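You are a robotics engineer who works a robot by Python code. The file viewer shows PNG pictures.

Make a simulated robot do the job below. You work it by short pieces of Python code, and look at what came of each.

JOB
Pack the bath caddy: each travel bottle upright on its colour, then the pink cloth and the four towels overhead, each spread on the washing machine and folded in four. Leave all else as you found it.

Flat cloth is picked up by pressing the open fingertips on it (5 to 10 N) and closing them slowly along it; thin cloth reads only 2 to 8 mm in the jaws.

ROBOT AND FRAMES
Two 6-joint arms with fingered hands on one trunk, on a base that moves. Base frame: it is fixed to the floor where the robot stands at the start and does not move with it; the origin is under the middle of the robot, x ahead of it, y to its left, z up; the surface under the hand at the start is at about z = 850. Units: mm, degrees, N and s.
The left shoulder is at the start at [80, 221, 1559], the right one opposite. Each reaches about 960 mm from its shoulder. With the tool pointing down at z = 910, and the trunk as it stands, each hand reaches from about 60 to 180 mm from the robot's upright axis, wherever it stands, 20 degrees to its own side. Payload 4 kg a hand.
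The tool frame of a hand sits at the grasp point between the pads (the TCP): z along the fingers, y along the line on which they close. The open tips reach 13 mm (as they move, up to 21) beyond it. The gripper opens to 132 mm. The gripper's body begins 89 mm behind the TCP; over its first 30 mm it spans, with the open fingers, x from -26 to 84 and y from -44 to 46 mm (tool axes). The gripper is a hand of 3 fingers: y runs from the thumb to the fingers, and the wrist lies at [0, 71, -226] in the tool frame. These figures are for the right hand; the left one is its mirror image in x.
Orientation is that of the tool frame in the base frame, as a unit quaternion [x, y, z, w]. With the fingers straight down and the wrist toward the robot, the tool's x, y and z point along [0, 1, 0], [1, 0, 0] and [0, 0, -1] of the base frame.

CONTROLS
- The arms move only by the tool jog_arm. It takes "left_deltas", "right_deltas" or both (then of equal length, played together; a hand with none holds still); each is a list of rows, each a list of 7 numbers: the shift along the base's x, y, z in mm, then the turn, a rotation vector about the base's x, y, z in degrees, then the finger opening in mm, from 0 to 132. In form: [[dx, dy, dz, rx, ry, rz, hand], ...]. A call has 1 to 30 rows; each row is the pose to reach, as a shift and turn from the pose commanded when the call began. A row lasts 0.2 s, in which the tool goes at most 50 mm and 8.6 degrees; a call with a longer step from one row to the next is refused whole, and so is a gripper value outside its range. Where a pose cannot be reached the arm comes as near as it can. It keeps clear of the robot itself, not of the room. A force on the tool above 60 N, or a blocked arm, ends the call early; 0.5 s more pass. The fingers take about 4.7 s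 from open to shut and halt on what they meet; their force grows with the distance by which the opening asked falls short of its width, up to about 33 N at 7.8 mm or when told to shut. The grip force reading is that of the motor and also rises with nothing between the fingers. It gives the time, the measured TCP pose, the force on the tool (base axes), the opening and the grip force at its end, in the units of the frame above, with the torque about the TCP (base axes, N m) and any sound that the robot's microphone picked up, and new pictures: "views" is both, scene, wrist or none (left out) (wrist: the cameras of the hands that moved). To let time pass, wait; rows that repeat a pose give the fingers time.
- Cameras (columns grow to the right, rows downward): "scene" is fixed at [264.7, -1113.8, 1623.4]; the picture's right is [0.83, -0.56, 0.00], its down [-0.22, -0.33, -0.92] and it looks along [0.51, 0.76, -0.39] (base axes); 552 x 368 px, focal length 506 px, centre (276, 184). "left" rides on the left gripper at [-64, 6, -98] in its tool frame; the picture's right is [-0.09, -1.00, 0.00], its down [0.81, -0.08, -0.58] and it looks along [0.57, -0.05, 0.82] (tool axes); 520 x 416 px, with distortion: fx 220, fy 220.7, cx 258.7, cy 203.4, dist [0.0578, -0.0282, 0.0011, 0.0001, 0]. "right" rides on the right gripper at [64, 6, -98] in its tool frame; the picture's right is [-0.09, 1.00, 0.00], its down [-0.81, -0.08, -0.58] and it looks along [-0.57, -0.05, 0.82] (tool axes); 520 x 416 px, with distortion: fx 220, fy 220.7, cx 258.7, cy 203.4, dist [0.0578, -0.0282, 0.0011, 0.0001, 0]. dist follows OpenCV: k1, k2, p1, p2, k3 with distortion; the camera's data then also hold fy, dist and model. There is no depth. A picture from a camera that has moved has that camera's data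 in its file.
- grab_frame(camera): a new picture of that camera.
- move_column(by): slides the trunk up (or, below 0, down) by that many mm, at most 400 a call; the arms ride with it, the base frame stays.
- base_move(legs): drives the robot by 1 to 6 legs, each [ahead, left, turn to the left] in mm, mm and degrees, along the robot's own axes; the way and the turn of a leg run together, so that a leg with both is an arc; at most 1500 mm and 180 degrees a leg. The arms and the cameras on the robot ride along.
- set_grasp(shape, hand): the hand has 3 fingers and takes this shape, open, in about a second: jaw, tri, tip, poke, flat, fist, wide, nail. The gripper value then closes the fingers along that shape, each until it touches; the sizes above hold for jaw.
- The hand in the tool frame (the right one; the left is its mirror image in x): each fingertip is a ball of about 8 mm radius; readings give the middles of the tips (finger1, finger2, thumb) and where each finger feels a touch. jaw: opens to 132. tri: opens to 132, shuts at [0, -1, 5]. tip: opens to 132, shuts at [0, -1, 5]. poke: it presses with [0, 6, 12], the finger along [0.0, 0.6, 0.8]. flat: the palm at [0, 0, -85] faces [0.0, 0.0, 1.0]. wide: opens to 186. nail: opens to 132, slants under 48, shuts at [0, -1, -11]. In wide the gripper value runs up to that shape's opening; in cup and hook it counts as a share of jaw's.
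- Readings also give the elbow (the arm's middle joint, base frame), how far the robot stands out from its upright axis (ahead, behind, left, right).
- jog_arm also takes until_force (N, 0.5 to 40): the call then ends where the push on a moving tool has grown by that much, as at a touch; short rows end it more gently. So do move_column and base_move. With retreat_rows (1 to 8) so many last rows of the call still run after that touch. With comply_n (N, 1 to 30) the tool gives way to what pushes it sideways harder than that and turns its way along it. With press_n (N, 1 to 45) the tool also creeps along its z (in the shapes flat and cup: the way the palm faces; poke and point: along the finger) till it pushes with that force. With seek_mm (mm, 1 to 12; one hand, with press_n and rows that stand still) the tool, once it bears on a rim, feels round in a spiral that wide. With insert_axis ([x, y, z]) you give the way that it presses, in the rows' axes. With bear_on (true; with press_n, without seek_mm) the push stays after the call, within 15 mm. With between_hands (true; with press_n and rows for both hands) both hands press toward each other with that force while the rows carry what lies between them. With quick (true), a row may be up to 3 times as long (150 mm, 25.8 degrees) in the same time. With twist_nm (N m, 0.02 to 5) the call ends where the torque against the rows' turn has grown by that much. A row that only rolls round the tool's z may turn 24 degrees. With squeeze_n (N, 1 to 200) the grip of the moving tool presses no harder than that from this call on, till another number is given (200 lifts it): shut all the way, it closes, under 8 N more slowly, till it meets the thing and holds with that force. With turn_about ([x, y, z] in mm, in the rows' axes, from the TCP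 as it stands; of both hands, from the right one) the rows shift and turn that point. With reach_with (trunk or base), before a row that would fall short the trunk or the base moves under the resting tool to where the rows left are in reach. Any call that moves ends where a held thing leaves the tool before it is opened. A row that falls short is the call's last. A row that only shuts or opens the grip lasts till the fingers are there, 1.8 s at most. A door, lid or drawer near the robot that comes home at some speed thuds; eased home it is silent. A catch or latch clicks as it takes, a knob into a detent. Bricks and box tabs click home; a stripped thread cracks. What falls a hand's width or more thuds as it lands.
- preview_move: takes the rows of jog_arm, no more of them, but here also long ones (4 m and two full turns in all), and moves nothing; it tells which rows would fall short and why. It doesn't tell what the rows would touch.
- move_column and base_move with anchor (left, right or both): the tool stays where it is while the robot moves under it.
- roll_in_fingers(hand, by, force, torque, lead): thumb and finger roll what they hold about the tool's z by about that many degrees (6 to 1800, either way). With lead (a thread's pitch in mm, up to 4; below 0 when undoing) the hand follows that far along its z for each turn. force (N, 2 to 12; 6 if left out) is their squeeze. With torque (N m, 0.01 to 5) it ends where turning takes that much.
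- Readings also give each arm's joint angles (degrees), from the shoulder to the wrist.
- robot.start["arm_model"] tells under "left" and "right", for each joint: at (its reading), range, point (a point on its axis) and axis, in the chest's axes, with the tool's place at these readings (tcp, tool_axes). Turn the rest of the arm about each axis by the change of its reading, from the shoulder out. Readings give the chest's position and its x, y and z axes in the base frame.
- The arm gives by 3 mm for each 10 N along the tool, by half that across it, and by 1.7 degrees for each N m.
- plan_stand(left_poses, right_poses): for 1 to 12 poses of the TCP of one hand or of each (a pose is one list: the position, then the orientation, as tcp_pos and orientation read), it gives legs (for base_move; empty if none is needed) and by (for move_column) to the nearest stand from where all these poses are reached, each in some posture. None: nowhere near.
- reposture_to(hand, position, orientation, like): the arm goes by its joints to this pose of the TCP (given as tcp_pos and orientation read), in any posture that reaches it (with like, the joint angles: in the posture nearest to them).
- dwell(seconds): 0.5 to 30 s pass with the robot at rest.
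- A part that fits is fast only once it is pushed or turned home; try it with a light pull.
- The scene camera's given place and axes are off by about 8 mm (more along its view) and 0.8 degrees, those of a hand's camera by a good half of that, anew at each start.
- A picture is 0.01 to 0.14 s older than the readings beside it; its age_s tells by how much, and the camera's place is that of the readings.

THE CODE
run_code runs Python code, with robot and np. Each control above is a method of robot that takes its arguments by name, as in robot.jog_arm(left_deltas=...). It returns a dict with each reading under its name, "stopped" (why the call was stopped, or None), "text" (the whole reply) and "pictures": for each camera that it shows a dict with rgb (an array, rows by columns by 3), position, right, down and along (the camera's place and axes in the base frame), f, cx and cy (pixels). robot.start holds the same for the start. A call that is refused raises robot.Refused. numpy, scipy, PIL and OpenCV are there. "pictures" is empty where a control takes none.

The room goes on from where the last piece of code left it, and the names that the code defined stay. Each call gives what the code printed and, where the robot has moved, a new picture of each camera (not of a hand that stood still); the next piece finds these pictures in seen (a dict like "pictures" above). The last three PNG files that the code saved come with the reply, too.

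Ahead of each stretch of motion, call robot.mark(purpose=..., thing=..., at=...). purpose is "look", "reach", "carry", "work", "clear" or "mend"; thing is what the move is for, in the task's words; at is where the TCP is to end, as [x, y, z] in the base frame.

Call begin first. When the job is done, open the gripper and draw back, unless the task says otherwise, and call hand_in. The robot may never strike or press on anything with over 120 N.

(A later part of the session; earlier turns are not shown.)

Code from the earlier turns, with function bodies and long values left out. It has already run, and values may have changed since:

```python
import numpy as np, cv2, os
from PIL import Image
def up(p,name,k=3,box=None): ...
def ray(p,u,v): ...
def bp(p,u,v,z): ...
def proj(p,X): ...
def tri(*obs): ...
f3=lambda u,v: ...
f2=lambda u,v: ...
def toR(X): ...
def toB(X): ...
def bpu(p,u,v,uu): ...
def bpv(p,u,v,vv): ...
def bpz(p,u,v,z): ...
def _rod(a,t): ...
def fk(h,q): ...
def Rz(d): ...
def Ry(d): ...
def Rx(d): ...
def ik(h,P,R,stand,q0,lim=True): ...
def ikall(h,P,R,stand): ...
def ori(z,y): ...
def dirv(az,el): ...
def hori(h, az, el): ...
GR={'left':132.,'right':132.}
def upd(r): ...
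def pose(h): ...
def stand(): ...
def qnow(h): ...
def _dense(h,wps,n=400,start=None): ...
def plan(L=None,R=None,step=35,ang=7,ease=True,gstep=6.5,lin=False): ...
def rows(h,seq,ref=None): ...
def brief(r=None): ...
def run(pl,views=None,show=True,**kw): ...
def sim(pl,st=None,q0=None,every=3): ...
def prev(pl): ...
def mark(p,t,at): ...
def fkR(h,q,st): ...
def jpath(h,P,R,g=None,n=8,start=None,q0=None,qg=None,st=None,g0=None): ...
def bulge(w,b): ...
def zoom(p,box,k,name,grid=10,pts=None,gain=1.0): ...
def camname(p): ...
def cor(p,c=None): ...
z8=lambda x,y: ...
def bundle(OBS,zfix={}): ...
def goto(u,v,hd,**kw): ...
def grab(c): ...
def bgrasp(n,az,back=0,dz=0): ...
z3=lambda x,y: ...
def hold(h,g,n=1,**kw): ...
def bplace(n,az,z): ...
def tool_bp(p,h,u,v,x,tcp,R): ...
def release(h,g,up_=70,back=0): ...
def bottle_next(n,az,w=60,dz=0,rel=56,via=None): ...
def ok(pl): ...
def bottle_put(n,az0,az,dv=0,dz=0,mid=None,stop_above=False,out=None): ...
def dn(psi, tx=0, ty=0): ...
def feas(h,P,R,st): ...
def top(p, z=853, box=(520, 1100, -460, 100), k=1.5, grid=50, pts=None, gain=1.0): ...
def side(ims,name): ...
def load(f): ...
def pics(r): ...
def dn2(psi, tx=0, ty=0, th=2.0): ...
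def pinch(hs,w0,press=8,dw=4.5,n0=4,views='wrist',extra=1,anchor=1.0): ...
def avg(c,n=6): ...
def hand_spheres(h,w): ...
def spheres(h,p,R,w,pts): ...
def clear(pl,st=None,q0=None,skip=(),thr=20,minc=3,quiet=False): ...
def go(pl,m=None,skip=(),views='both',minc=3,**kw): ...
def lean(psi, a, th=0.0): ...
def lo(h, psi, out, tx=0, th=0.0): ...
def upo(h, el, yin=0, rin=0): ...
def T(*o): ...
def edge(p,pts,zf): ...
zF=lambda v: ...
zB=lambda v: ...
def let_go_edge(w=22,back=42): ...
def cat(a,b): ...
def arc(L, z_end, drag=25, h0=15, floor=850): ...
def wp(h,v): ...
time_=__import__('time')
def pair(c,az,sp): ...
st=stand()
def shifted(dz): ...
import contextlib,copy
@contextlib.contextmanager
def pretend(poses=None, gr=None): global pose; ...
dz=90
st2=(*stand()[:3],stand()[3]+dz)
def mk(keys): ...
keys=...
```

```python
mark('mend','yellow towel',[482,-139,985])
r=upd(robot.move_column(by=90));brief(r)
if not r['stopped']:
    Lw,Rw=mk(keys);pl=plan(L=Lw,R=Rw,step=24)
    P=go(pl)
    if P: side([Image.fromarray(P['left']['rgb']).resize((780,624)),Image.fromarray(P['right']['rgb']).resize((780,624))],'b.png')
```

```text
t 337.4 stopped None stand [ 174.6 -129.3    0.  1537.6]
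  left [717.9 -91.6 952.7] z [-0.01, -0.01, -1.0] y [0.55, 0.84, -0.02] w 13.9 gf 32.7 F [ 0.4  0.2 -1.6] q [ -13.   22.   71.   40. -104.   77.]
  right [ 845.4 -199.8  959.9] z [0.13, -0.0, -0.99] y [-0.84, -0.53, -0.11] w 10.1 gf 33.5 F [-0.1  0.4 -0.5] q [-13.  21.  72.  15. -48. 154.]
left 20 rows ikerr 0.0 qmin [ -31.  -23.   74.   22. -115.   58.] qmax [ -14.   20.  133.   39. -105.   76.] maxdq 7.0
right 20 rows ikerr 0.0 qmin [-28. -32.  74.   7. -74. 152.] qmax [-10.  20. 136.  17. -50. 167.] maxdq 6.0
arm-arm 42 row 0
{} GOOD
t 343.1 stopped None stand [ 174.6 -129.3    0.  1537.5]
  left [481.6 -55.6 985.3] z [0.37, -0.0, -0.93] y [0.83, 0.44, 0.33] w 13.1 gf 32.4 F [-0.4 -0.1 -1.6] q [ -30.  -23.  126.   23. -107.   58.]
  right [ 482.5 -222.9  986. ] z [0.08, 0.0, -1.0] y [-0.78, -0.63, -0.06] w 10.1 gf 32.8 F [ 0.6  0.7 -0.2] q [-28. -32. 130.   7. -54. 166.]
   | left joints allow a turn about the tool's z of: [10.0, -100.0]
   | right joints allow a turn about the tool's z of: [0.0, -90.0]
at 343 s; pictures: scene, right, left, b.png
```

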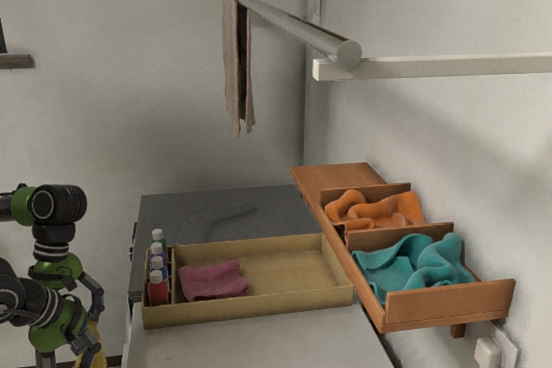

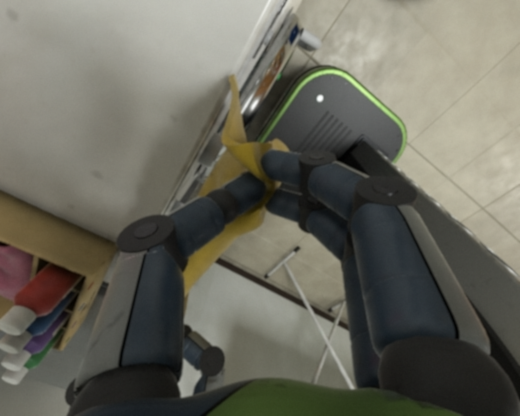

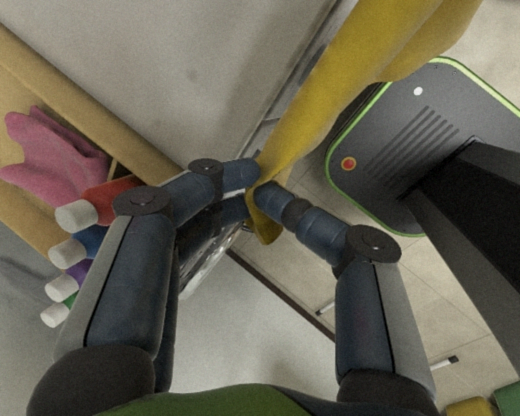

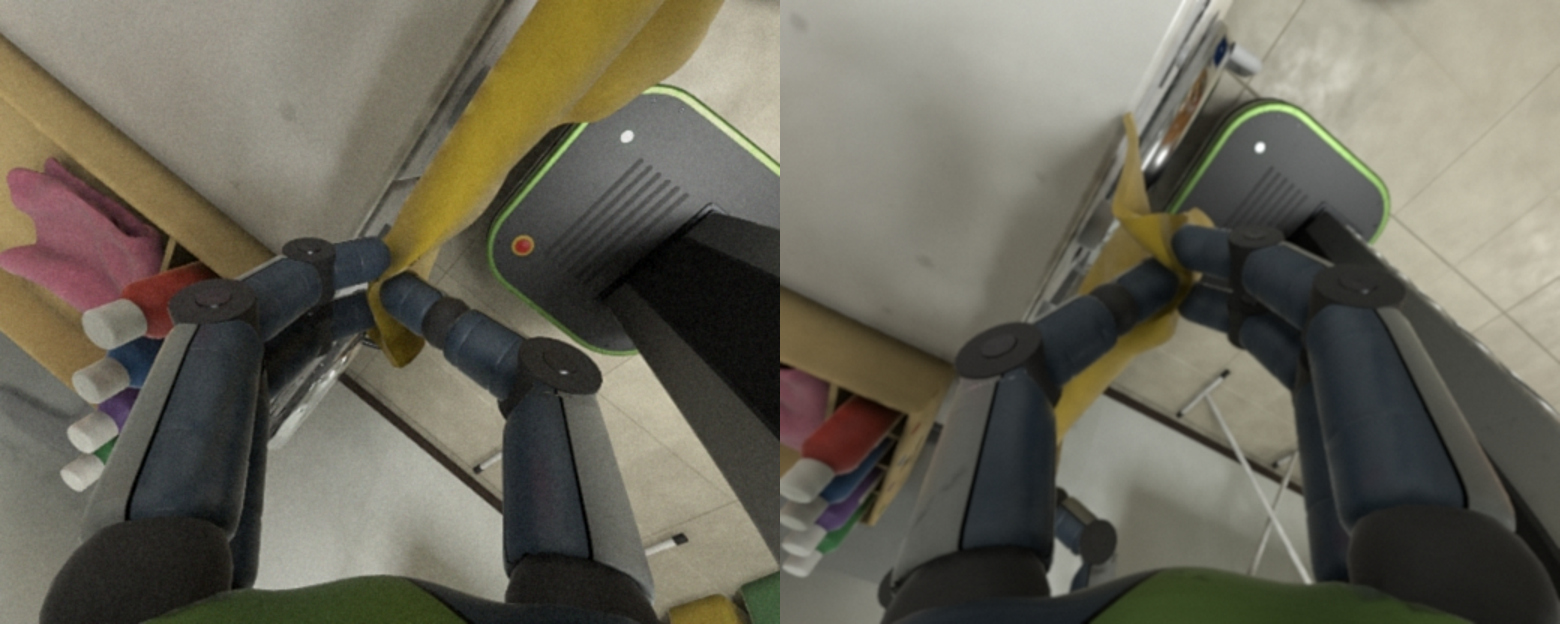

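```python
time_.sleep(2)
l=avg('left',2);r_=avg('right',2)
zoom(l,(220,0,520,260),4,'a.png',grid=20,gain=1.3)
zoom(r_,(160,60,360,330),4,'b.png',grid=20,gain=1.2)
```

```text
at 343 s; pictures: a.png, b.png
```

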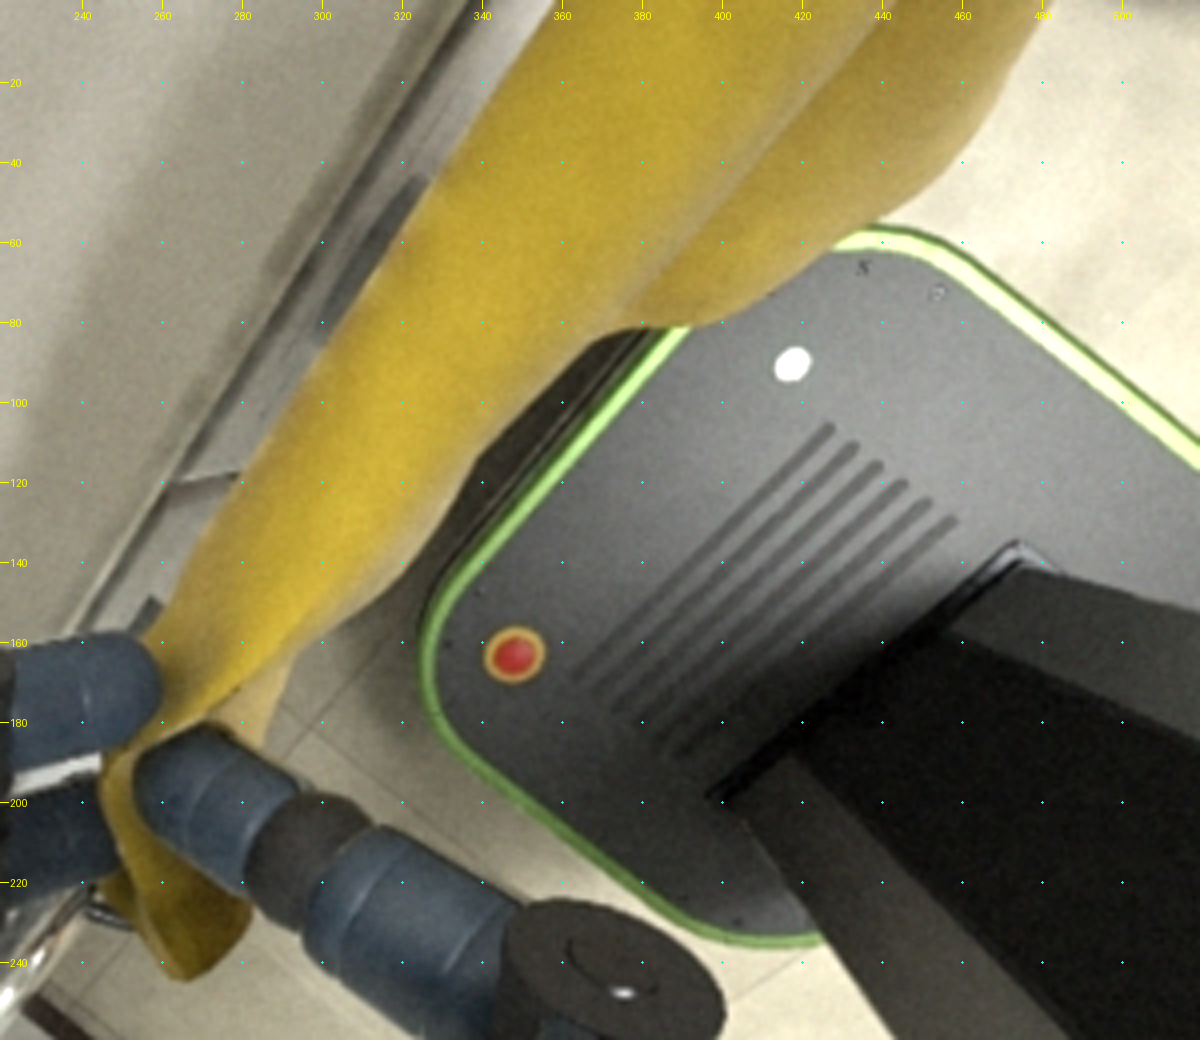

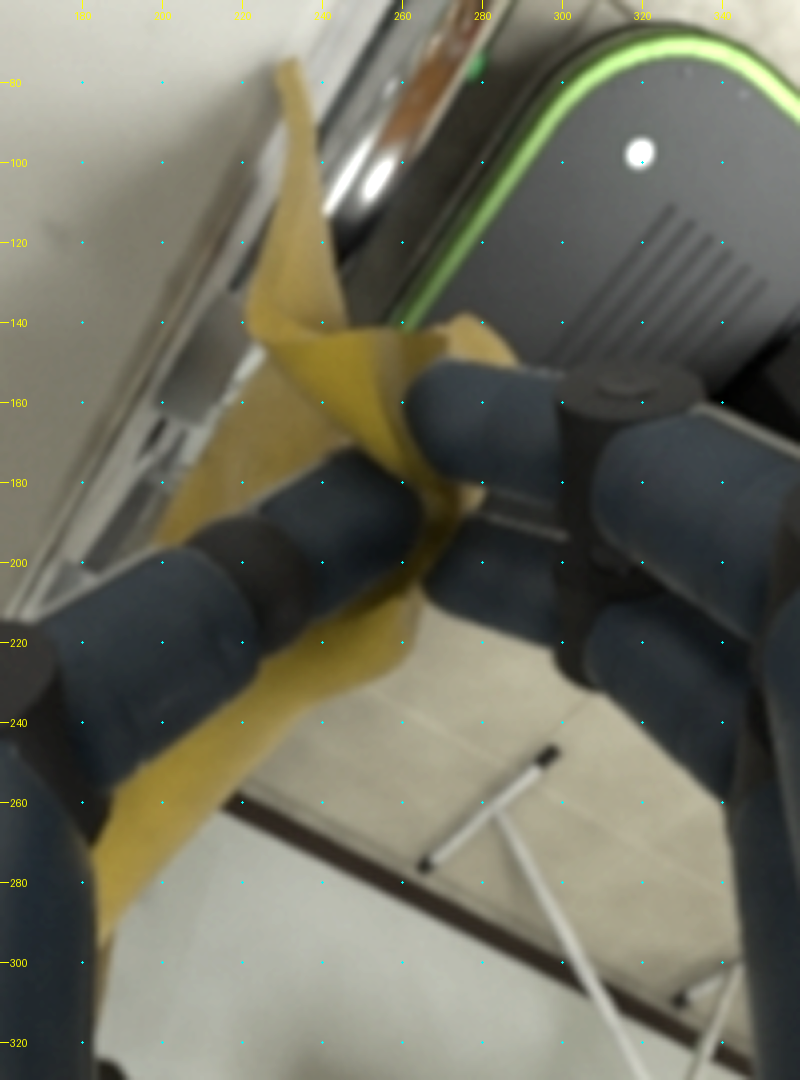

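```python
keys=[([486,-139,962],-90,171,26,20,141),([560,-139,940],-90,173,24,16,142),([630,-139,903],-90,173,20,10,144),([695,-139,880],-90,173,18,5,146),([745,-139,872],-90,173,18,2,147)]
Lw,Rw=mk(keys);pl=plan(L=Lw,R=Rw,step=22)
P=go(pl,('work','yellow towel',[745,-139,872]))
if P: side([top(P['left'],box=(520,820,-320,30),k=2.2),top(P['right'],box=(520,820,-320,30),k=2.2)],'b.png')
```

```text
left 15 rows ikerr 0.0 qmin [ -29.  -22.   29.   19. -113.   28.] qmax [ -13.   38.  124.   24. -100.   58.] maxdq 13.0
right 15 rows ikerr 0.0 qmin [-28. -32.  75.   7. -53. 149.] qmax [-12.   8. 128.  19. -43. 166.] maxdq 5.0
arm-arm 49 row 0
{('left', 'wm'): (9, 'row', 14, 'sph', 5), ('right', 'wm'): (8, 'row', 14, 'sph', 0)} GOOD
t 347.6 stopped None stand [ 174.7 -129.2    0.  1537.5]
  left [745.9 -52.5 872.5] z [0.04, -0.0, -1.0] y [0.95, 0.31, 0.04] w 12.9 gf 33.0 F [-0.2 -0.2 -0.1] q [ -12.   36.   33.   19. -102.   29.]
  right [ 745.5 -225.6  872.1] z [0.07, 0.0, -1.0] y [-0.84, -0.54, -0.06] w 10.1 gf 33.0 F [ 0.6  0.3 -0.3] q [-12.   8.  76.  19. -43. 149.]
   | left joints allow a turn about the tool's z of: [210.0, -140.0]
   | right joints allow a turn about the tool's z of: [10.0, -330.0]
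at 348 s; pictures: scene, right, left, b.png
```

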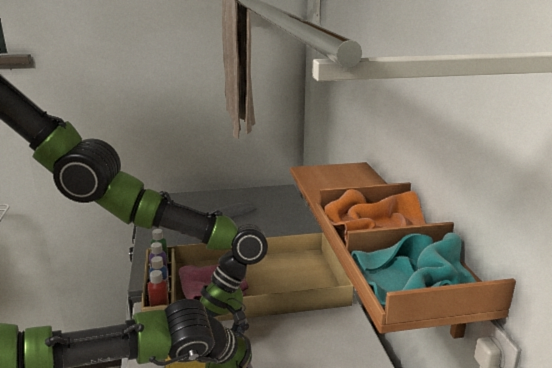

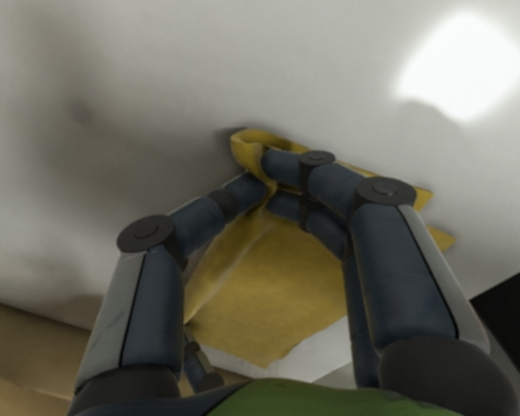

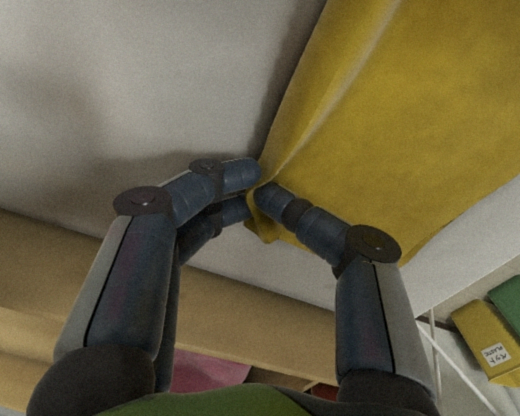

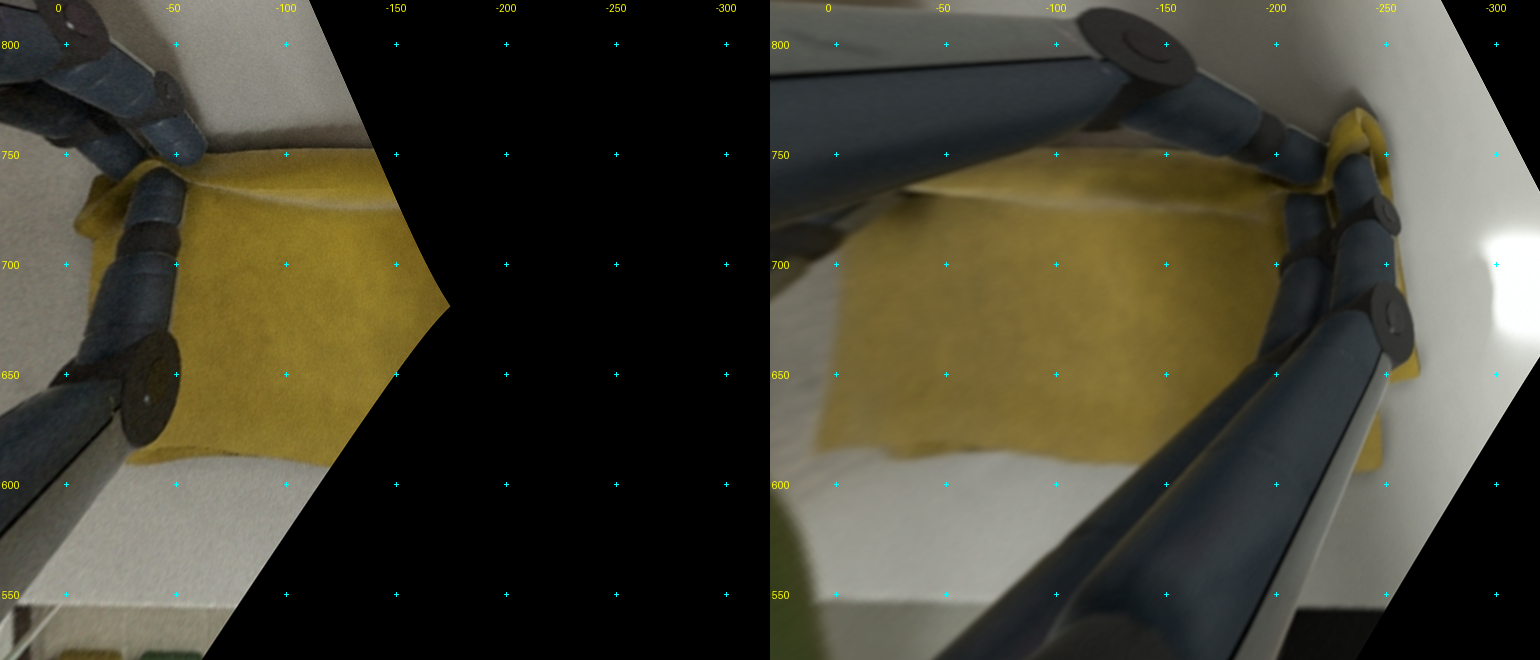

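```python
pL,RL=pose('left');pR,RR=pose('right')
mark('clear','yellow towel',[745,-139,900])
Lw=[(pL+[0,0,1],RL,24),(pL+[0,0,14],RL,34),(pL+[-8,4,45],dn2(28,6,0,th=0),40),([690,-15,950],dn2(62,6,0,th=0),48),([640,5,945],dn2(90,4,0,th=0),52)]
Rw=[(pR+[0,0,1],RR,24),(pR+[0,0,14],RR,34),(pR+[-8,0,45],lo('right',140,0,3),40),([690,-222,950],lo('right',112,0,3),48),([630,-215,945],lo('right',90,0,2),52)]
pl=plan(L=Lw,R=Rw,step=26)
P=go(pl)
if P: side([top(P['left'],box=(560,790,-320,50),k=2.1),top(P['right'],box=(560,790,-320,50),k=2.1)],'b.png')
```

```text
left 17 rows ikerr 0.0 qmin [ -13.   -2.   29.   19. -110.   28.] qmax [ -2.  38. 100.  40. -91.  94.] maxdq 16.0
right 17 rows ikerr 0.0 qmin [-12.  -2.  75.  19. -88. 101.] qmax [ -9.   8.  99.  39. -43. 149.] maxdq 6.0
arm-arm 51 row 0
{('left', 'wm'): (10, 'row', 1, 'sph', 5), ('left', 'bottles'): (7, 'row', 16, 'sph', 7), ('right', 'wm'): (8, 'row', 0, 'sph', 0)} GOOD
t 353.4 stopped None stand [ 174.6 -129.3    0.  1537.5]
  left [639.1   5.7 945.4] z [0.07, 0.0, -1.0] y [0.0, 1.0, 0.0] w 50.7 gf 0.1 F [ 0.4 -0.1 -0.7] q [ -2.  -2. 100.  40. -91.  94.]
  right [ 629.8 -214.7  945.1] z [0.03, 0.0, -1.0] y [-0.0, -1.0, -0.0] w 50.9 gf 0.0 F [ 0.4  0.4 -0.3] q [-10.  -1.  99.  39. -88. 102.]
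   | left joints allow a turn about the tool's z of: [40.0, -70.0]
   | right joints allow a turn about the tool's z of: [60.0, -40.0]
at 353 s; pictures: scene, right, left, b.png
```

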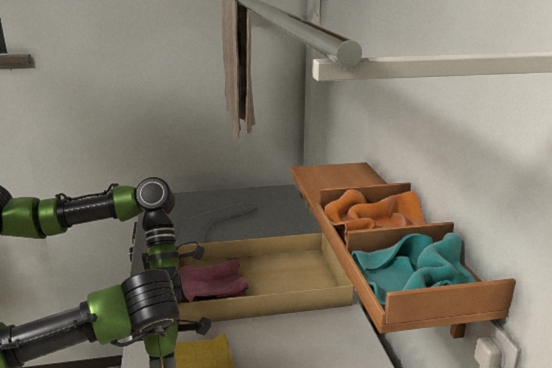

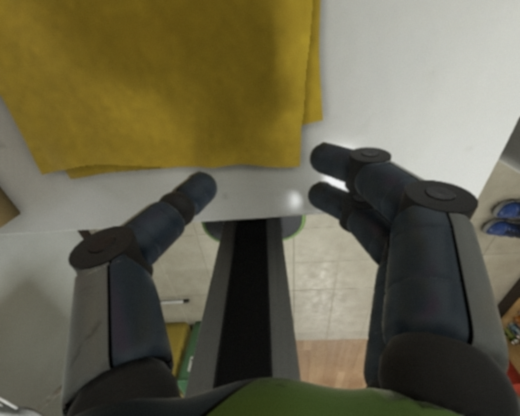

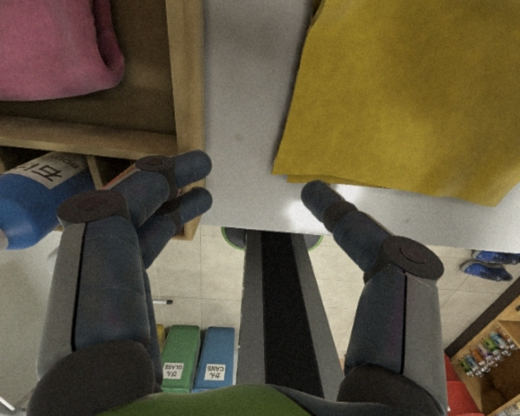

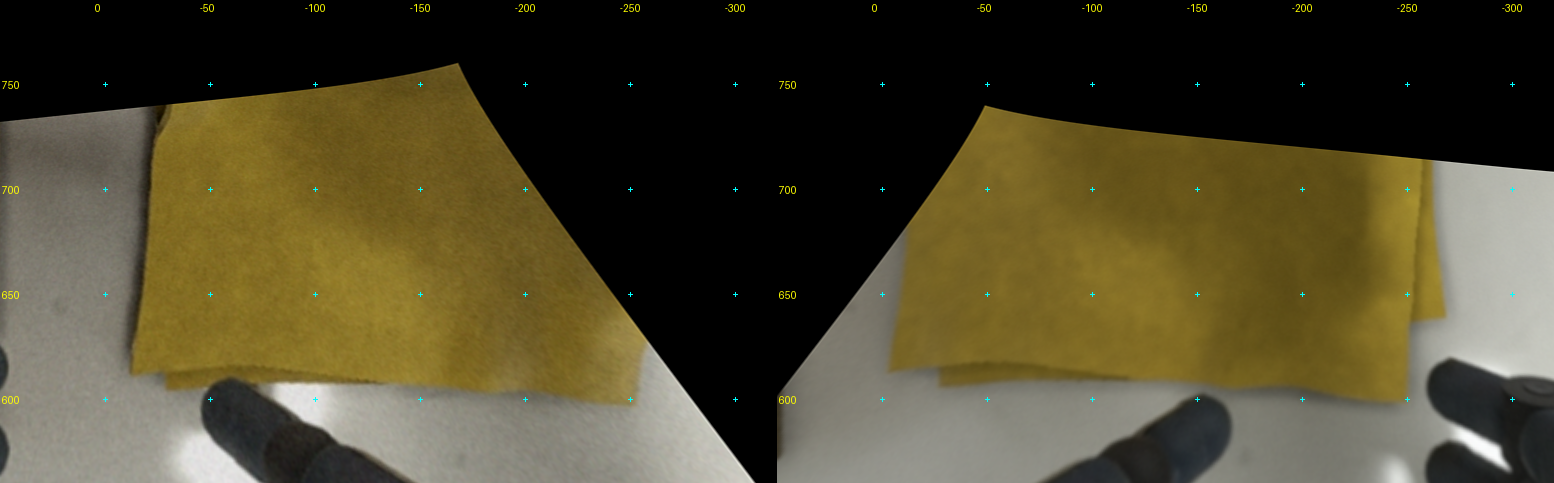

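```python
s=avg('scene',4)
side([top(s,box=(560,820,-320,50),k=2.1,z=858)],'a.png')
st=stand()
for ch in (1537,1450):
 for (pl_,tl,tr) in ((90,6,-6),(90,10,-4),(100,6,-4),(105,8,0),(100,10,0)):
  out=[]
  for u0,v,z,sv in ((640,-153,866,-129),(690,-153,1005,-129),(690,245,895,126)):
    st2=(st[0],sv,0,ch);SP=[];es=[]
    for h,p,R in (('left',[u0,v,z],dn2(pl_,tl,0,th=2.5)),('right',[u0+104,v,z],dn2(-90,tr,0,th=2.5))):
        q,e,pts=ik(h,np.array(p,float),R,st2,qnow(h));SP.append(spheres(h,np.array(p,float),R,40 if z==866 else 10,pts));es.append((round(e),int(q[2]),int(q[4])))
    a,b=SP;d=(np.linalg.norm(a[0][:,None]-b[0][None],axis=2)-a[1][:,None]-b[1][None]).min()
    out.append((round(d),es))
  print(ch,pl_,tl,tr,out)
```

```text
1537 90 6 -6 [(7, [(0, 79, -64), (0, 44, -72)]), (7, [(0, 94, -84), (0, 61, -89)]), (7, [(0, 83, -80), (27, 12, -54)])]
1537 90 10 -4 [(11, [(0, 81, -60), (0, 47, -72)]), (11, [(0, 96, -81), (0, 64, -89)]), (11, [(0, 85, -77), (22, 12, -53)])]
1537 100 6 -4 [(4, [(0, 80, -58), (0, 47, -72)]), (4, [(0, 95, -78), (0, 64, -89)]), (4, [(0, 85, -74), (22, 12, -53)])]
1537 105 8 0 [(1, [(0, 82, -53), (0, 53, -70)]), (1, [(0, 97, -74), (0, 69, -87)]), (1, [(0, 87, -69), (12, 12, -50)])]
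1537 100 10 0 [(4, [(0, 82, -54), (0, 53, -70)]), (4, [(0, 98, -75), (0, 69, -87)]), (4, [(0, 87, -71), (12, 12, -50)])]
1450 90 6 -6 [(7, [(0, 95, -76), (0, 66, -86)]), (7, [(0, 104, -95), (0, 73, -100)]), (7, [(0, 98, -92), (0, 32, -70)])]
1450 90 10 -4 [(11, [(0, 97, -73), (0, 69, -85)]), (11, [(0, 106, -93), (0, 76, -99)]), (11, [(0, 100, -89), (0, 38, -70)])]
1450 100 6 -4 [(4, [(0, 96, -71), (0, 69, -85)]), (4, [(0, 105, -90), (0, 76, -99)]), (4, [(0, 99, -86), (0, 38, -70)])]
1450 105 8 0 [(1, [(0, 98, -66), (0, 73, -83)]), (1, [(0, 107, -87), (0, 80, -98)]), (1, [(0, 101, -81), (0, 45, -70)])]
1450 100 10 0 [(4, [(0, 98, -67), (0, 73, -83)]), (4, [(0, 108, -88), (0, 80, -98)]), (4, [(0, 102, -83), (0, 45, -70)])]
at 353 s; pictures: a.png
```

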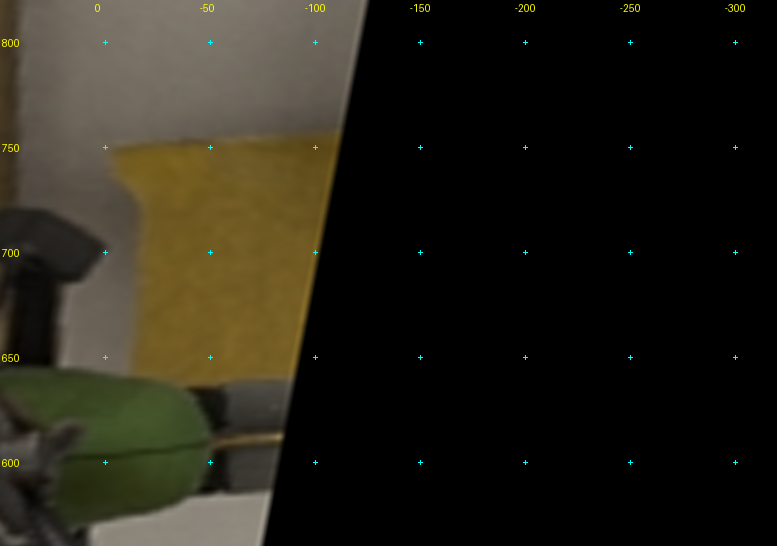

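```python
def evalpair(RL,RR,cases,ch,leftnear=True,sp=104):
    out=[]
    for u0,v,z,sv in cases:
        st2=(stand()[0],sv,0,ch);SP=[];es=[]
        for h,p,R in (('left',[u0+(0 if leftnear else sp),v,z],RL),('right',[u0+(sp if leftnear else 0),v,z],RR)):
            q0=qnow(h).copy();y=R[:,1];ps=np.degrees(np.arctan2(y[1],y[0]))*(1 if h=='left' else -1);q0[5]=np.clip(ps+15,-170,170)
            q,e,pts=ik(h,np.array(p,float),R,st2,q0);SP.append(spheres(h,np.array(p,float),R,40 if z==866 else 10,pts));es.append((round(e),int(q[2]),int(q[4])))
        a,b=SP;d=(np.linalg.norm(a[0][:,None]-b[0][None],axis=2)-a[1][:,None]-b[1][None]).min()
        out.append((round(d),es))
    return out
cases=((638,-153,866,-129),(690,-153,1005,-129),(690,245,895,150))
for ch in (1537,1460):
    print(ch,'L-90 near',evalpair(dn2(-90,5,0),dn2(-90,0,0),cases,ch))
    print(ch,'R+90 near',evalpair(dn2(90,0,0),dn2(90,5,0),cases,ch,False))
    for a in (115,125,135): print(ch,'L near',a,evalpair(dn2(a,8,0),dn2(-90,-2,0),cases,ch))
    print(ch,'ty',evalpair(dn2(90,6,-8),dn2(-90,-3,8),cases,ch))
    print(ch,'ty',evalpair(dn2(90,8,-12),dn2(-90,-3,12),cases,ch))
print(hand_spheres('left',20).round(0))
```

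```text
1537 L-90 near [(-37, [(0, 62, -101), (0, 54, -70)]), (-58, [(6, 79, -115), (0, 69, -87)]), (-5, [(0, 74, -98), (4, 12, -52)])]
1537 R+90 near [(-27, [(0, 49, -65), (0, 70, -101)]), (-48, [(0, 65, -83), (1, 85, -115)]), (-47, [(0, 49, -76), (0, 40, -98)])]
1537 L near 115 [(10, [(0, 83, -47), (0, 51, -71)]), (10, [(0, 99, -69), (0, 66, -88)]), (10, [(0, 87, -61), (9, 12, -53)])]
1537 L near 125 [(19, [(0, 84, -42), (0, 51, -71)]), (19, [(0, 100, -65), (0, 66, -88)]), (19, [(0, 89, -55), (9, 12, -53)])]
1537 L near 135 [(29, [(0, 84, -39), (0, 51, -71)]), (29, [(0, 100, -62), (0, 66, -88)]), (29, [(0, 90, -50), (9, 12, -53)])]
1537 ty [(2, [(0, 79, -63), (0, 49, -72)]), (2, [(0, 94, -81), (0, 65, -88)]), (2, [(0, 81, -80), (8, 12, -56)])]
1537 ty [(11, [(0, 80, -62), (0, 48, -73)]), (11, [(0, 96, -79), (0, 65, -87)]), (11, [(0, 81, -79), (8, 12, -57)])]
1460 L-90 near [(-54, [(0, 79, -113), (0, 72, -82)]), (-48, [(52, 88, -115), (0, 79, -96)]), (-31, [(0, 88, -108), (0, 48, -71)])]
1460 R+90 near [(-43, [(0, 68, -78), (0, 85, -112)]), (-42, [(0, 75, -93), (45, 95, -115)]), (-70, [(0, 67, -88), (0, 61, -112)])]
1460 L near 115 [(10, [(0, 97, -59), (0, 70, -83)]), (10, [(0, 108, -81), (0, 77, -97)]), (10, [(0, 101, -72), (0, 45, -71)])]
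1460 L near 125 [(19, [(0, 98, -55), (0, 70, -83)]), (19, [(0, 109, -77), (0, 77, -97)]), (19, [(0, 102, -66), (0, 45, -71)])]
1460 L near 135 [(29, [(0, 98, -52), (0, 70, -83)]), (29, [(0, 109, -74), (0, 77, -97)]), (29, [(0, 103, -61), (0, 45, -71)])]
1460 ty [(2, [(0, 94, -73), (0, 68, -83)]), (2, [(0, 104, -91), (0, 76, -96)]), (2, [(0, 94, -89), (0, 46, -72)])]
1460 ty [(11, [(0, 95, -71), (0, 68, -83)]), (11, [(0, 105, -88), (0, 76, -95)]), (11, [(0, 95, -88), (0, 47, -72)])]
[[ -12.   18.    5.    8.]
 [ -12.   34.  -16.   10.]
 [ -12.   39.  -35.   10.]
 [ -12.   44.  -52.   13.]
 [ -12.   40.  -75.   13.]
 [  12.   18.    5.    8.]
 [  12.   34.  -16.   10.]
 [  12.   39.  -35.   10.]
 [  12.   44.  -52.   13.]
 [  12.   40.  -75.   13.]
 [   0.  -18.    4.    8.]
 [   0.  -27.  -21.   10.]
 [   0.  -48.  -50.   13.]
 [   0.  -40.  -78.   13.]
 [   0.  -15. -112.   31.]
 [   0.   15. -112.   31.]
 [   0.   20. -150.   42.]
 [   0.   45. -190.   38.]
 [   0.   71. -226.   48.]
 [ -68.    6. -104.   22.]
 [ -45.    6. -115.   14.]]
at 353 s; pictures: none, as the robot has not moved
```

```python
RL=dn2(95,12,0,th=3.2);RR=dn2(-90,-5,0,th=2.8)
Lw=[([634,-70,945],dn2(93,8,0,th=2),46),([634,-153,945],RL,40)]
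Rw=[([715,-195,945],dn2(-90,-3,0,th=2),46),([737,-153,945],RR,40)]
pl=plan(L=Lw,R=Rw,step=30)
P=go(pl,('reach','yellow towel',[685,-153,866]))
if P: side([top(P['left'],box=(560,820,-320,50),k=2.1,z=856),top(P['right'],box=(560,820,-320,50),k=2.1,z=856)],'b.png')
```

```text
left 7 rows ikerr 0.0 qmin [-30.  -4.  98.  26. -90.  96.] qmax [ -4.  -1. 102.  39. -67. 117.] maxdq 5.0
right 7 rows ikerr 0.0 qmin [-15.   1.  68.  37. -89. 102.] qmax [-10.  22.  96.  39. -85. 106.] maxdq 7.0
arm-arm 13 row 5
{('left', 'bottles'): (17, 'row', 0, 'sph', 7)} GOOD
t 356.0 stopped None stand [ 174.6 -129.3    0.  1537.5]
  left [ 634.1 -153.4  943.9] z [0.2, 0.05, -0.98] y [-0.1, 0.99, 0.03] w 40.7 gf 0.0 F [ 0.1  0.4 -1.1] q [-30.  -1.  98.  26. -67. 117.]
  right [ 736.6 -153.2  945.4] z [-0.09, -0.05, -0.99] y [0.0, -1.0, 0.05] w 39.5 gf 0.0 F [ 0.7  0.1 -0.4] q [-16.  22.  69.  37. -86. 106.]
   | left joints allow a turn about the tool's z of: [80.0, -40.0]
   | right joints allow a turn about the tool's z of: [60.0, -150.0]
at 356 s; pictures: scene, right, left, b.png
```

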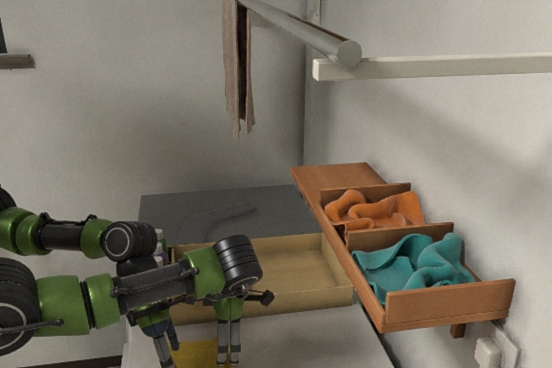

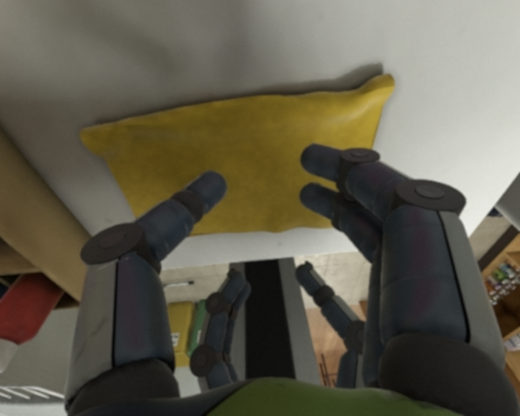

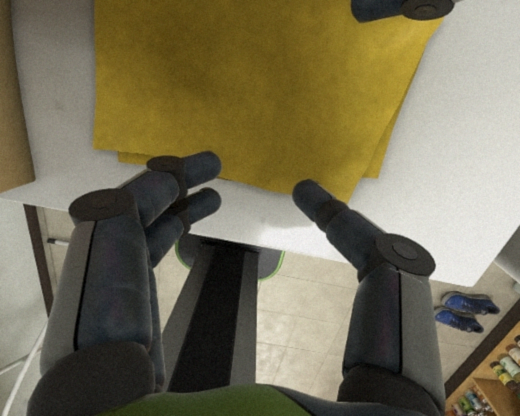

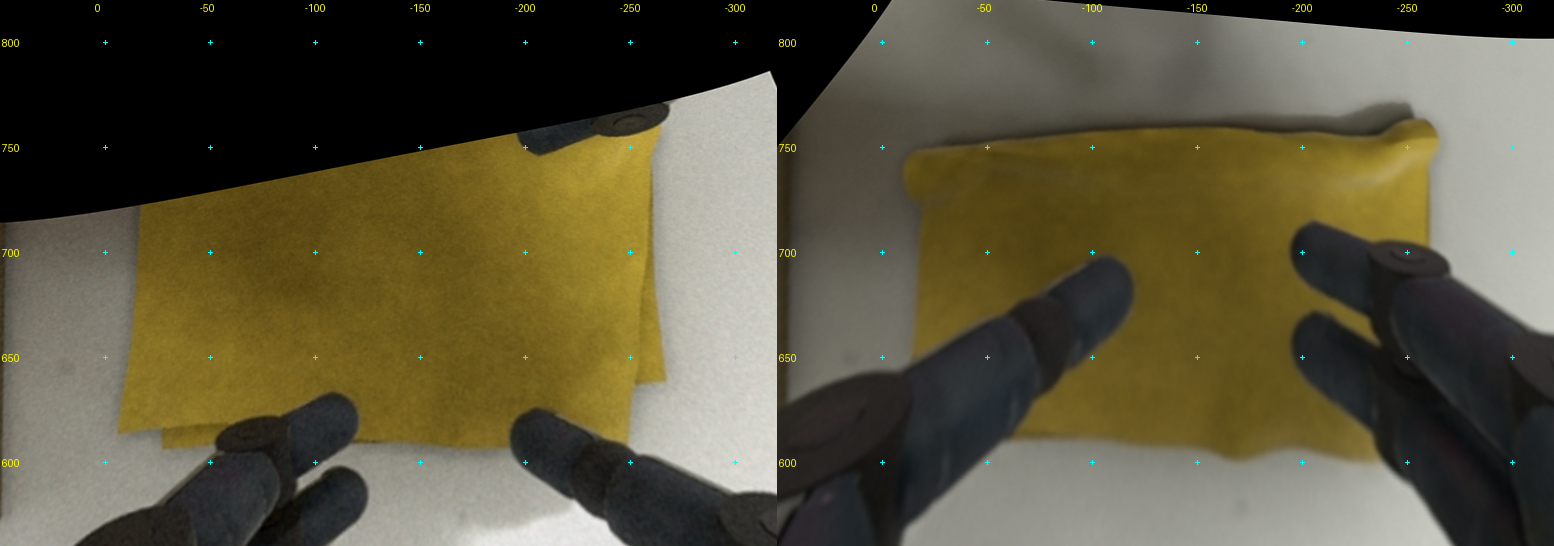

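```python
r=upd(robot.move_column(by=-71));brief(r)
r=pinch(['left','right'],40,press=8,anchor=0,n0=4)
```

```text
t 357.3 stopped None stand [ 174.7 -129.2    0.  1467.1]
  left [ 634.8 -152.9  873.3] z [0.2, 0.05, -0.98] y [-0.1, 0.99, 0.03] w 40.9 gf 0.1 F [-0.3  0.3 -0.7] q [-30.  -1.  98.  26. -67. 117.]
  right [ 736.9 -152.7  874.9] z [-0.09, -0.05, -0.99] y [0.0, -1.0, 0.05] w 39.5 gf 0.1 F [0.1 0.5 0.3] q [-16.  22.  69.  37. -86. 106.]
t 362.8 stopped None stand [ 174.7 -129.2    0.  1467.3]
  left [ 637.1 -152.8  867.1] z [0.2, 0.05, -0.98] y [-0.1, 0.99, 0.04] w 13.5 gf 33.1 F [1.3 1.6 8.6] q [-29.  -1.  97.  27. -66. 116.]
  right [ 735.8 -153.5  866.8] z [-0.08, -0.05, -0.99] y [0.0, -1.0, 0.05] w 11.8 gf 32.9 F [-1.2 -1.1  8.3] q [-16.  22.  67.  37. -84. 105.]
   | left joints allow a turn about the tool's z of: [80.0, -40.0]
   | right joints allow a turn about the tool's z of: [60.0, -90.0]
left tips [[-12.0, 9.9, 3.4], [12.1, 9.8, 2.7], [0.3, -7.4, -0.3]]
right tips [[12.9, 9.3, 3.6], [-12.2, 8.9, 3.3], [0.7, -7.1, -0.2]]
at 363 s; pictures: scene, right, left
```

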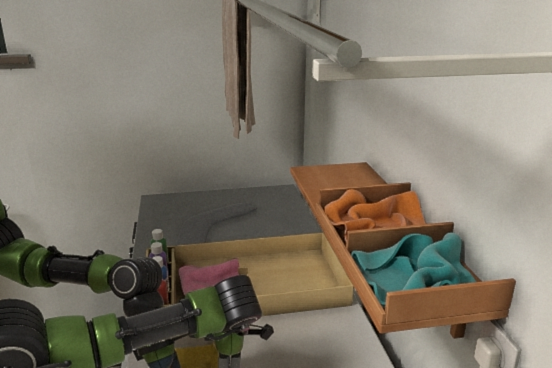

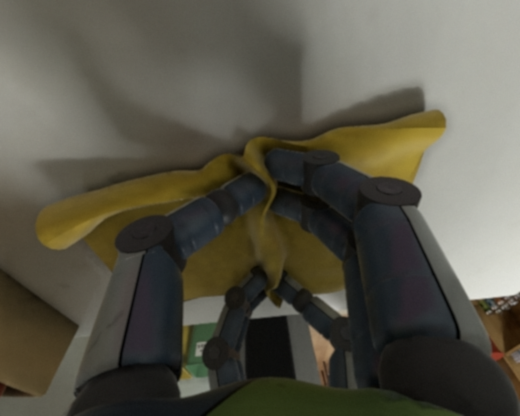

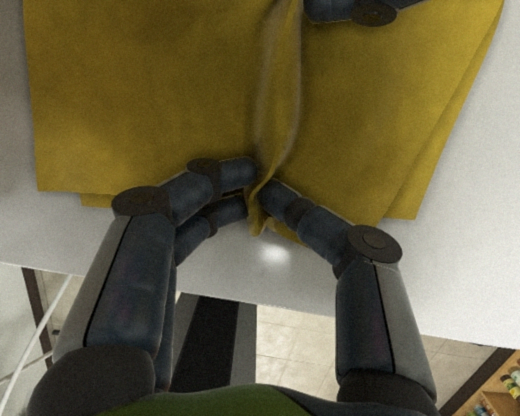

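```python
pL,RL=pose('left');pR,RR=pose('right')
pl=plan(L=[([640,-153,912],RL,0)],R=[([738,-153,912],RR,0)],step=16)
P=go(pl,('work','yellow towel',[740,-153,1005]))
if P: side([Image.fromarray(P['left']['rgb']).resize((780,624)),Image.fromarray(P['right']['rgb']).resize((780,624))],'b.png')
```

```text
left 4 rows ikerr 0.0 qmin [-30.  -1.  98.  26. -73. 117.] qmax [-29.   0. 103.  27. -67. 120.] maxdq 2.0
right 4 rows ikerr 0.0 qmin [-15.  22.  69.  37. -90. 106.] qmax [-15.  22.  75.  37. -85. 110.] maxdq 3.0
arm-arm 12 row 3
{('left', 'wm'): (10, 'row', 0, 'sph', 5), ('right', 'wm'): (12, 'row', 0, 'sph', 5)} GOOD
t 364.3 stopped None stand [ 174.6 -129.3    0.  1467.1]
  left [ 640.2 -152.6  908.4] z [0.2, 0.05, -0.98] y [-0.1, 0.99, 0.03] w 12.9 gf 33.1 F [ 1.2  0.3 -2. ] q [-29.   0. 103.  26. -73. 119.]
  right [ 737.8 -153.4  908.7] z [-0.09, -0.05, -0.99] y [0.0, -1.0, 0.05] w 11.0 gf 33.1 F [-0.   0.5 -1. ] q [-16.  22.  75.  37. -90. 110.]
   | left joints allow a turn about the tool's z of: [70.0, -40.0]
   | right joints allow a turn about the tool's z of: [60.0, -50.0]
at 364 s; pictures: scene, right, left, b.png
```

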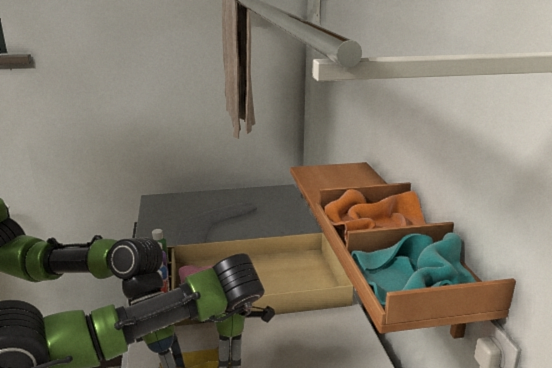

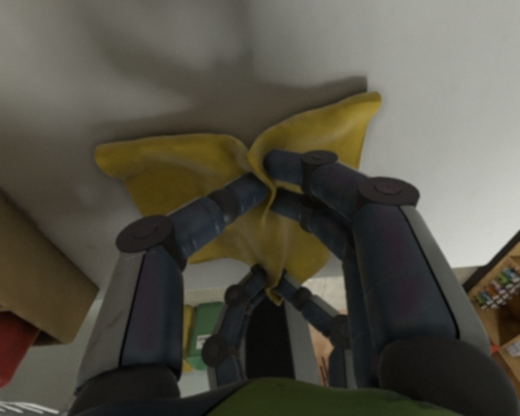

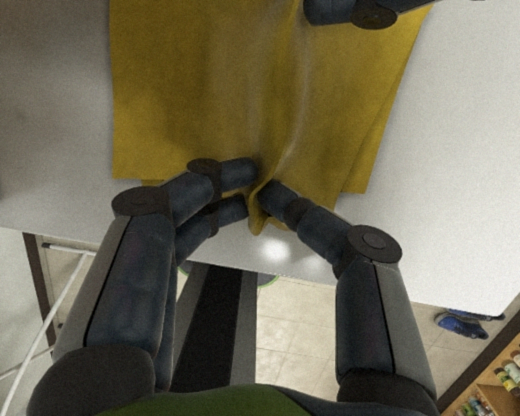

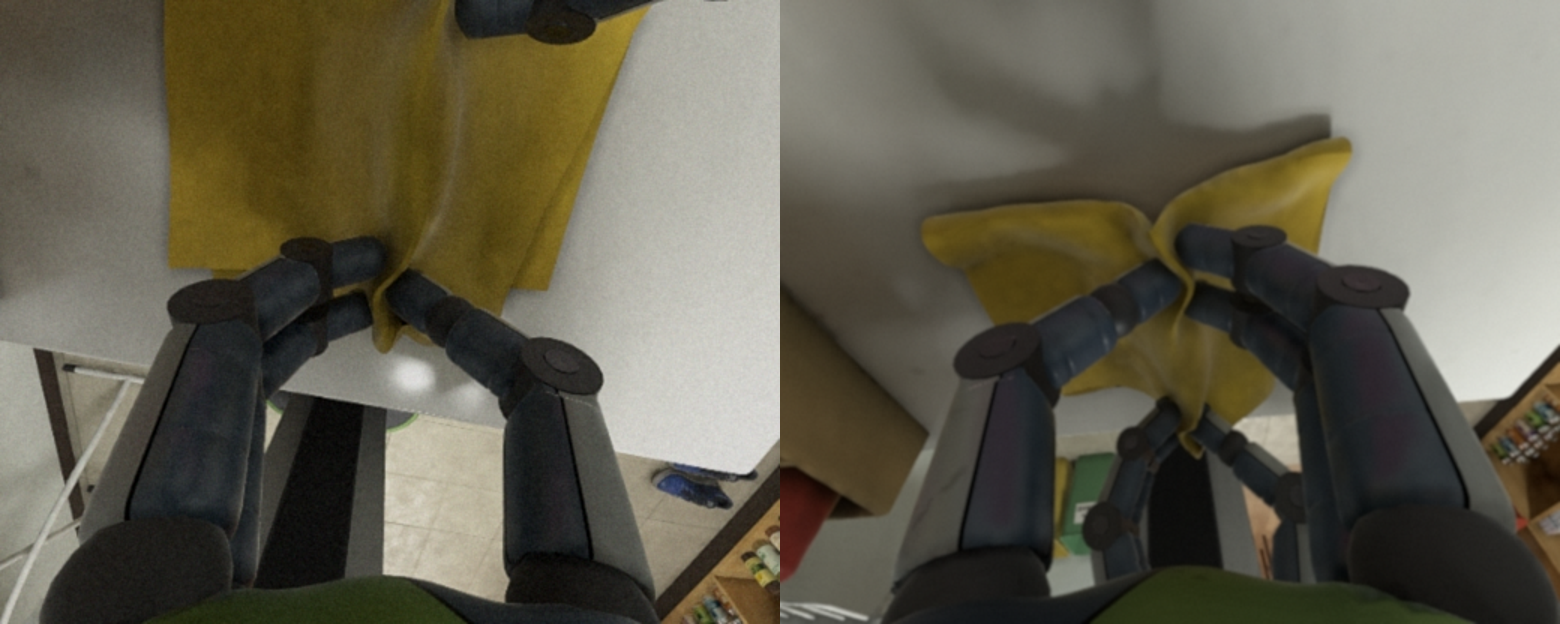

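```python
pl=plan(L=[([645,-153,960],RL,0),([664,-153,995],RL,0),([688,-150,1003],RL,0)],R=[([744,-153,960],RR,0),([763,-153,995],RR,0),([787,-150,1003],RR,0)],step=20)
P=go(pl)
if P: side([Image.fromarray(P['left']['rgb']).resize((780,624)),Image.fromarray(P['right']['rgb']).resize((780,624))],'b.png')
```

```text
left 7 rows ikerr 0.0 qmin [-29.   0. 104.  25. -87. 120.] qmax [-26.  10. 110.  26. -74. 124.] maxdq 3.0
right 7 rows ikerr 0.0 qmin [-15.  22.  75.  37. -99. 110.] qmax [-14.  32.  81.  37. -91. 116.] maxdq 4.0
arm-arm 12 row 0
{} GOOD
t 366.3 stopped None stand [ 174.6 -129.3    0.  1467.1]
  left [ 687.2 -150.  1002.8] z [0.2, 0.05, -0.98] y [-0.1, 0.99, 0.03] w 12.9 gf 32.6 F [ 2.  -0.  -1.3] q [-26.   9. 108.  26. -87. 123.]
  right [ 785.9 -149.6 1003.1] z [-0.08, -0.05, -1.0] y [0.0, -1.0, 0.05] w 11.0 gf 33.9 F [-1.7  0.  -0.4] q [-15.  32.  76.  37. -99. 115.]
   | left joints allow a turn about the tool's z of: [40.0, -40.0]
   | right joints allow a turn about the tool's z of: [50.0, -30.0]
at 366 s; pictures: scene, right, left, b.png
```

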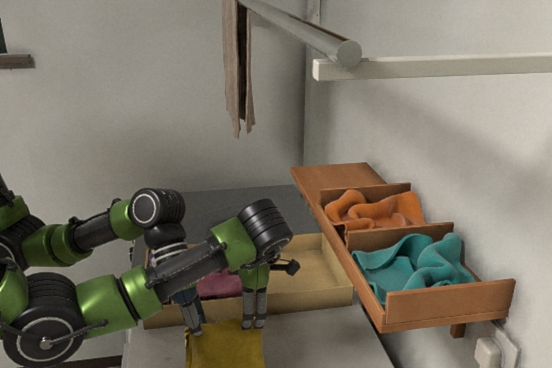

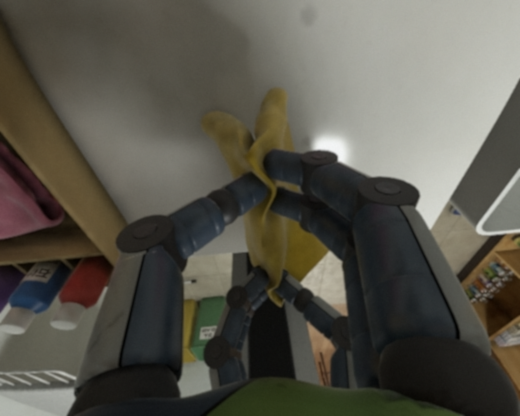

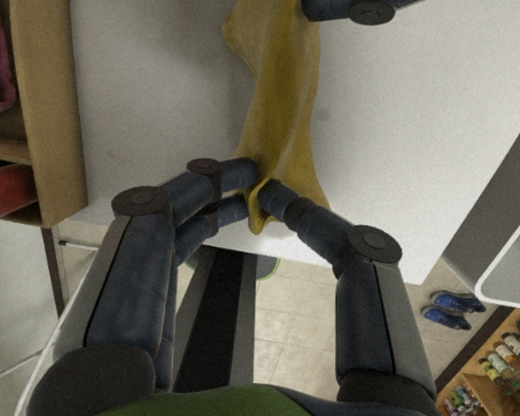

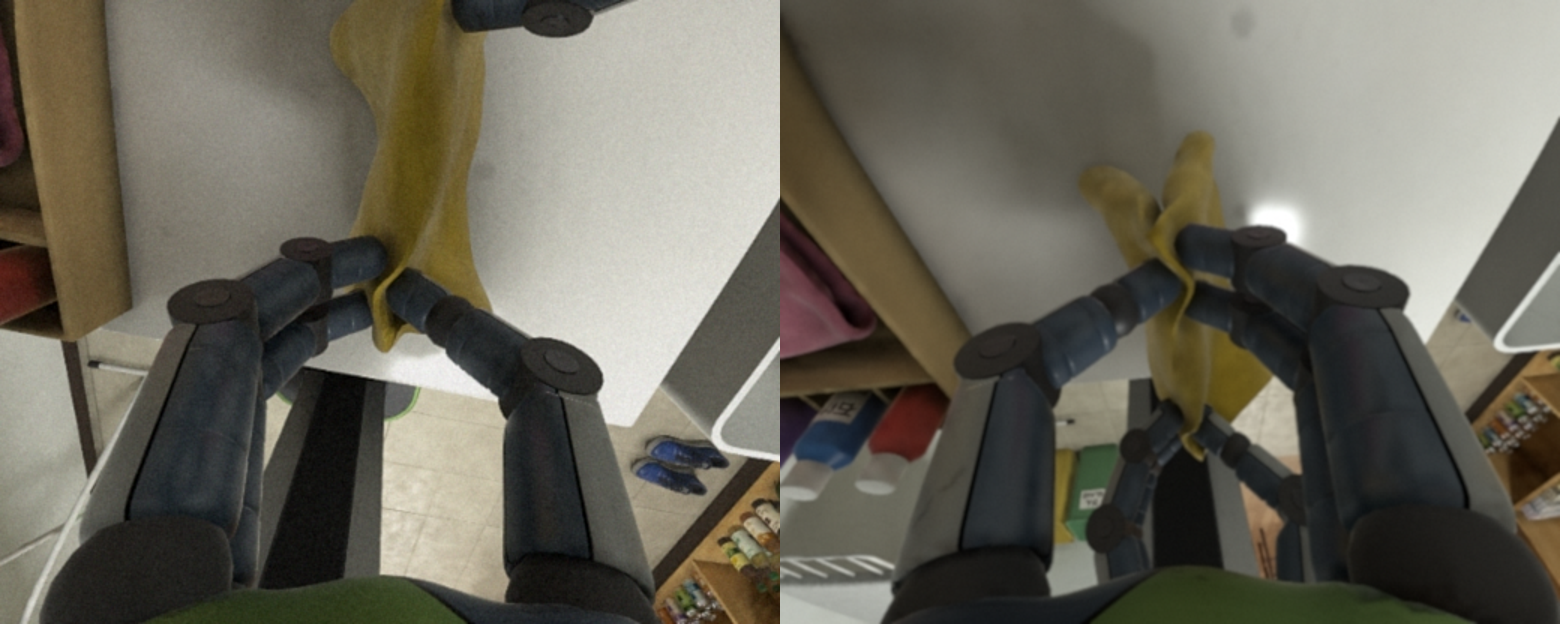

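```python
mark('carry','yellow towel',[737,250,899])
r=goto(174.6,146,0)
l=avg('left',2);r_=avg('right',2)
side([Image.fromarray(l['rgb']).resize((780,624)),Image.fromarray(r_['rgb']).resize((780,624))],'b.png')
```

```text
t 368.7 stopped None stand [ 170.3  147.5   -0.2 1467.1]
  left [ 688.6  122.7 1002.6] z [0.2, 0.06, -0.98] y [-0.1, 0.99, 0.04] w 12.9 gf 33.4 F [ 2.2  0.3 -1.2] q [-26.   9. 108.  26. -87. 123.]
  right [ 787.4  123.3 1002.6] z [-0.08, -0.05, -1.0] y [0.0, -1.0, 0.05] w 11.0 gf 33.0 F [-2.   0.4 -0.2] q [-15.  32.  76.  37. -99. 115.]
at 369 s; pictures: scene, right, left, b.png
```

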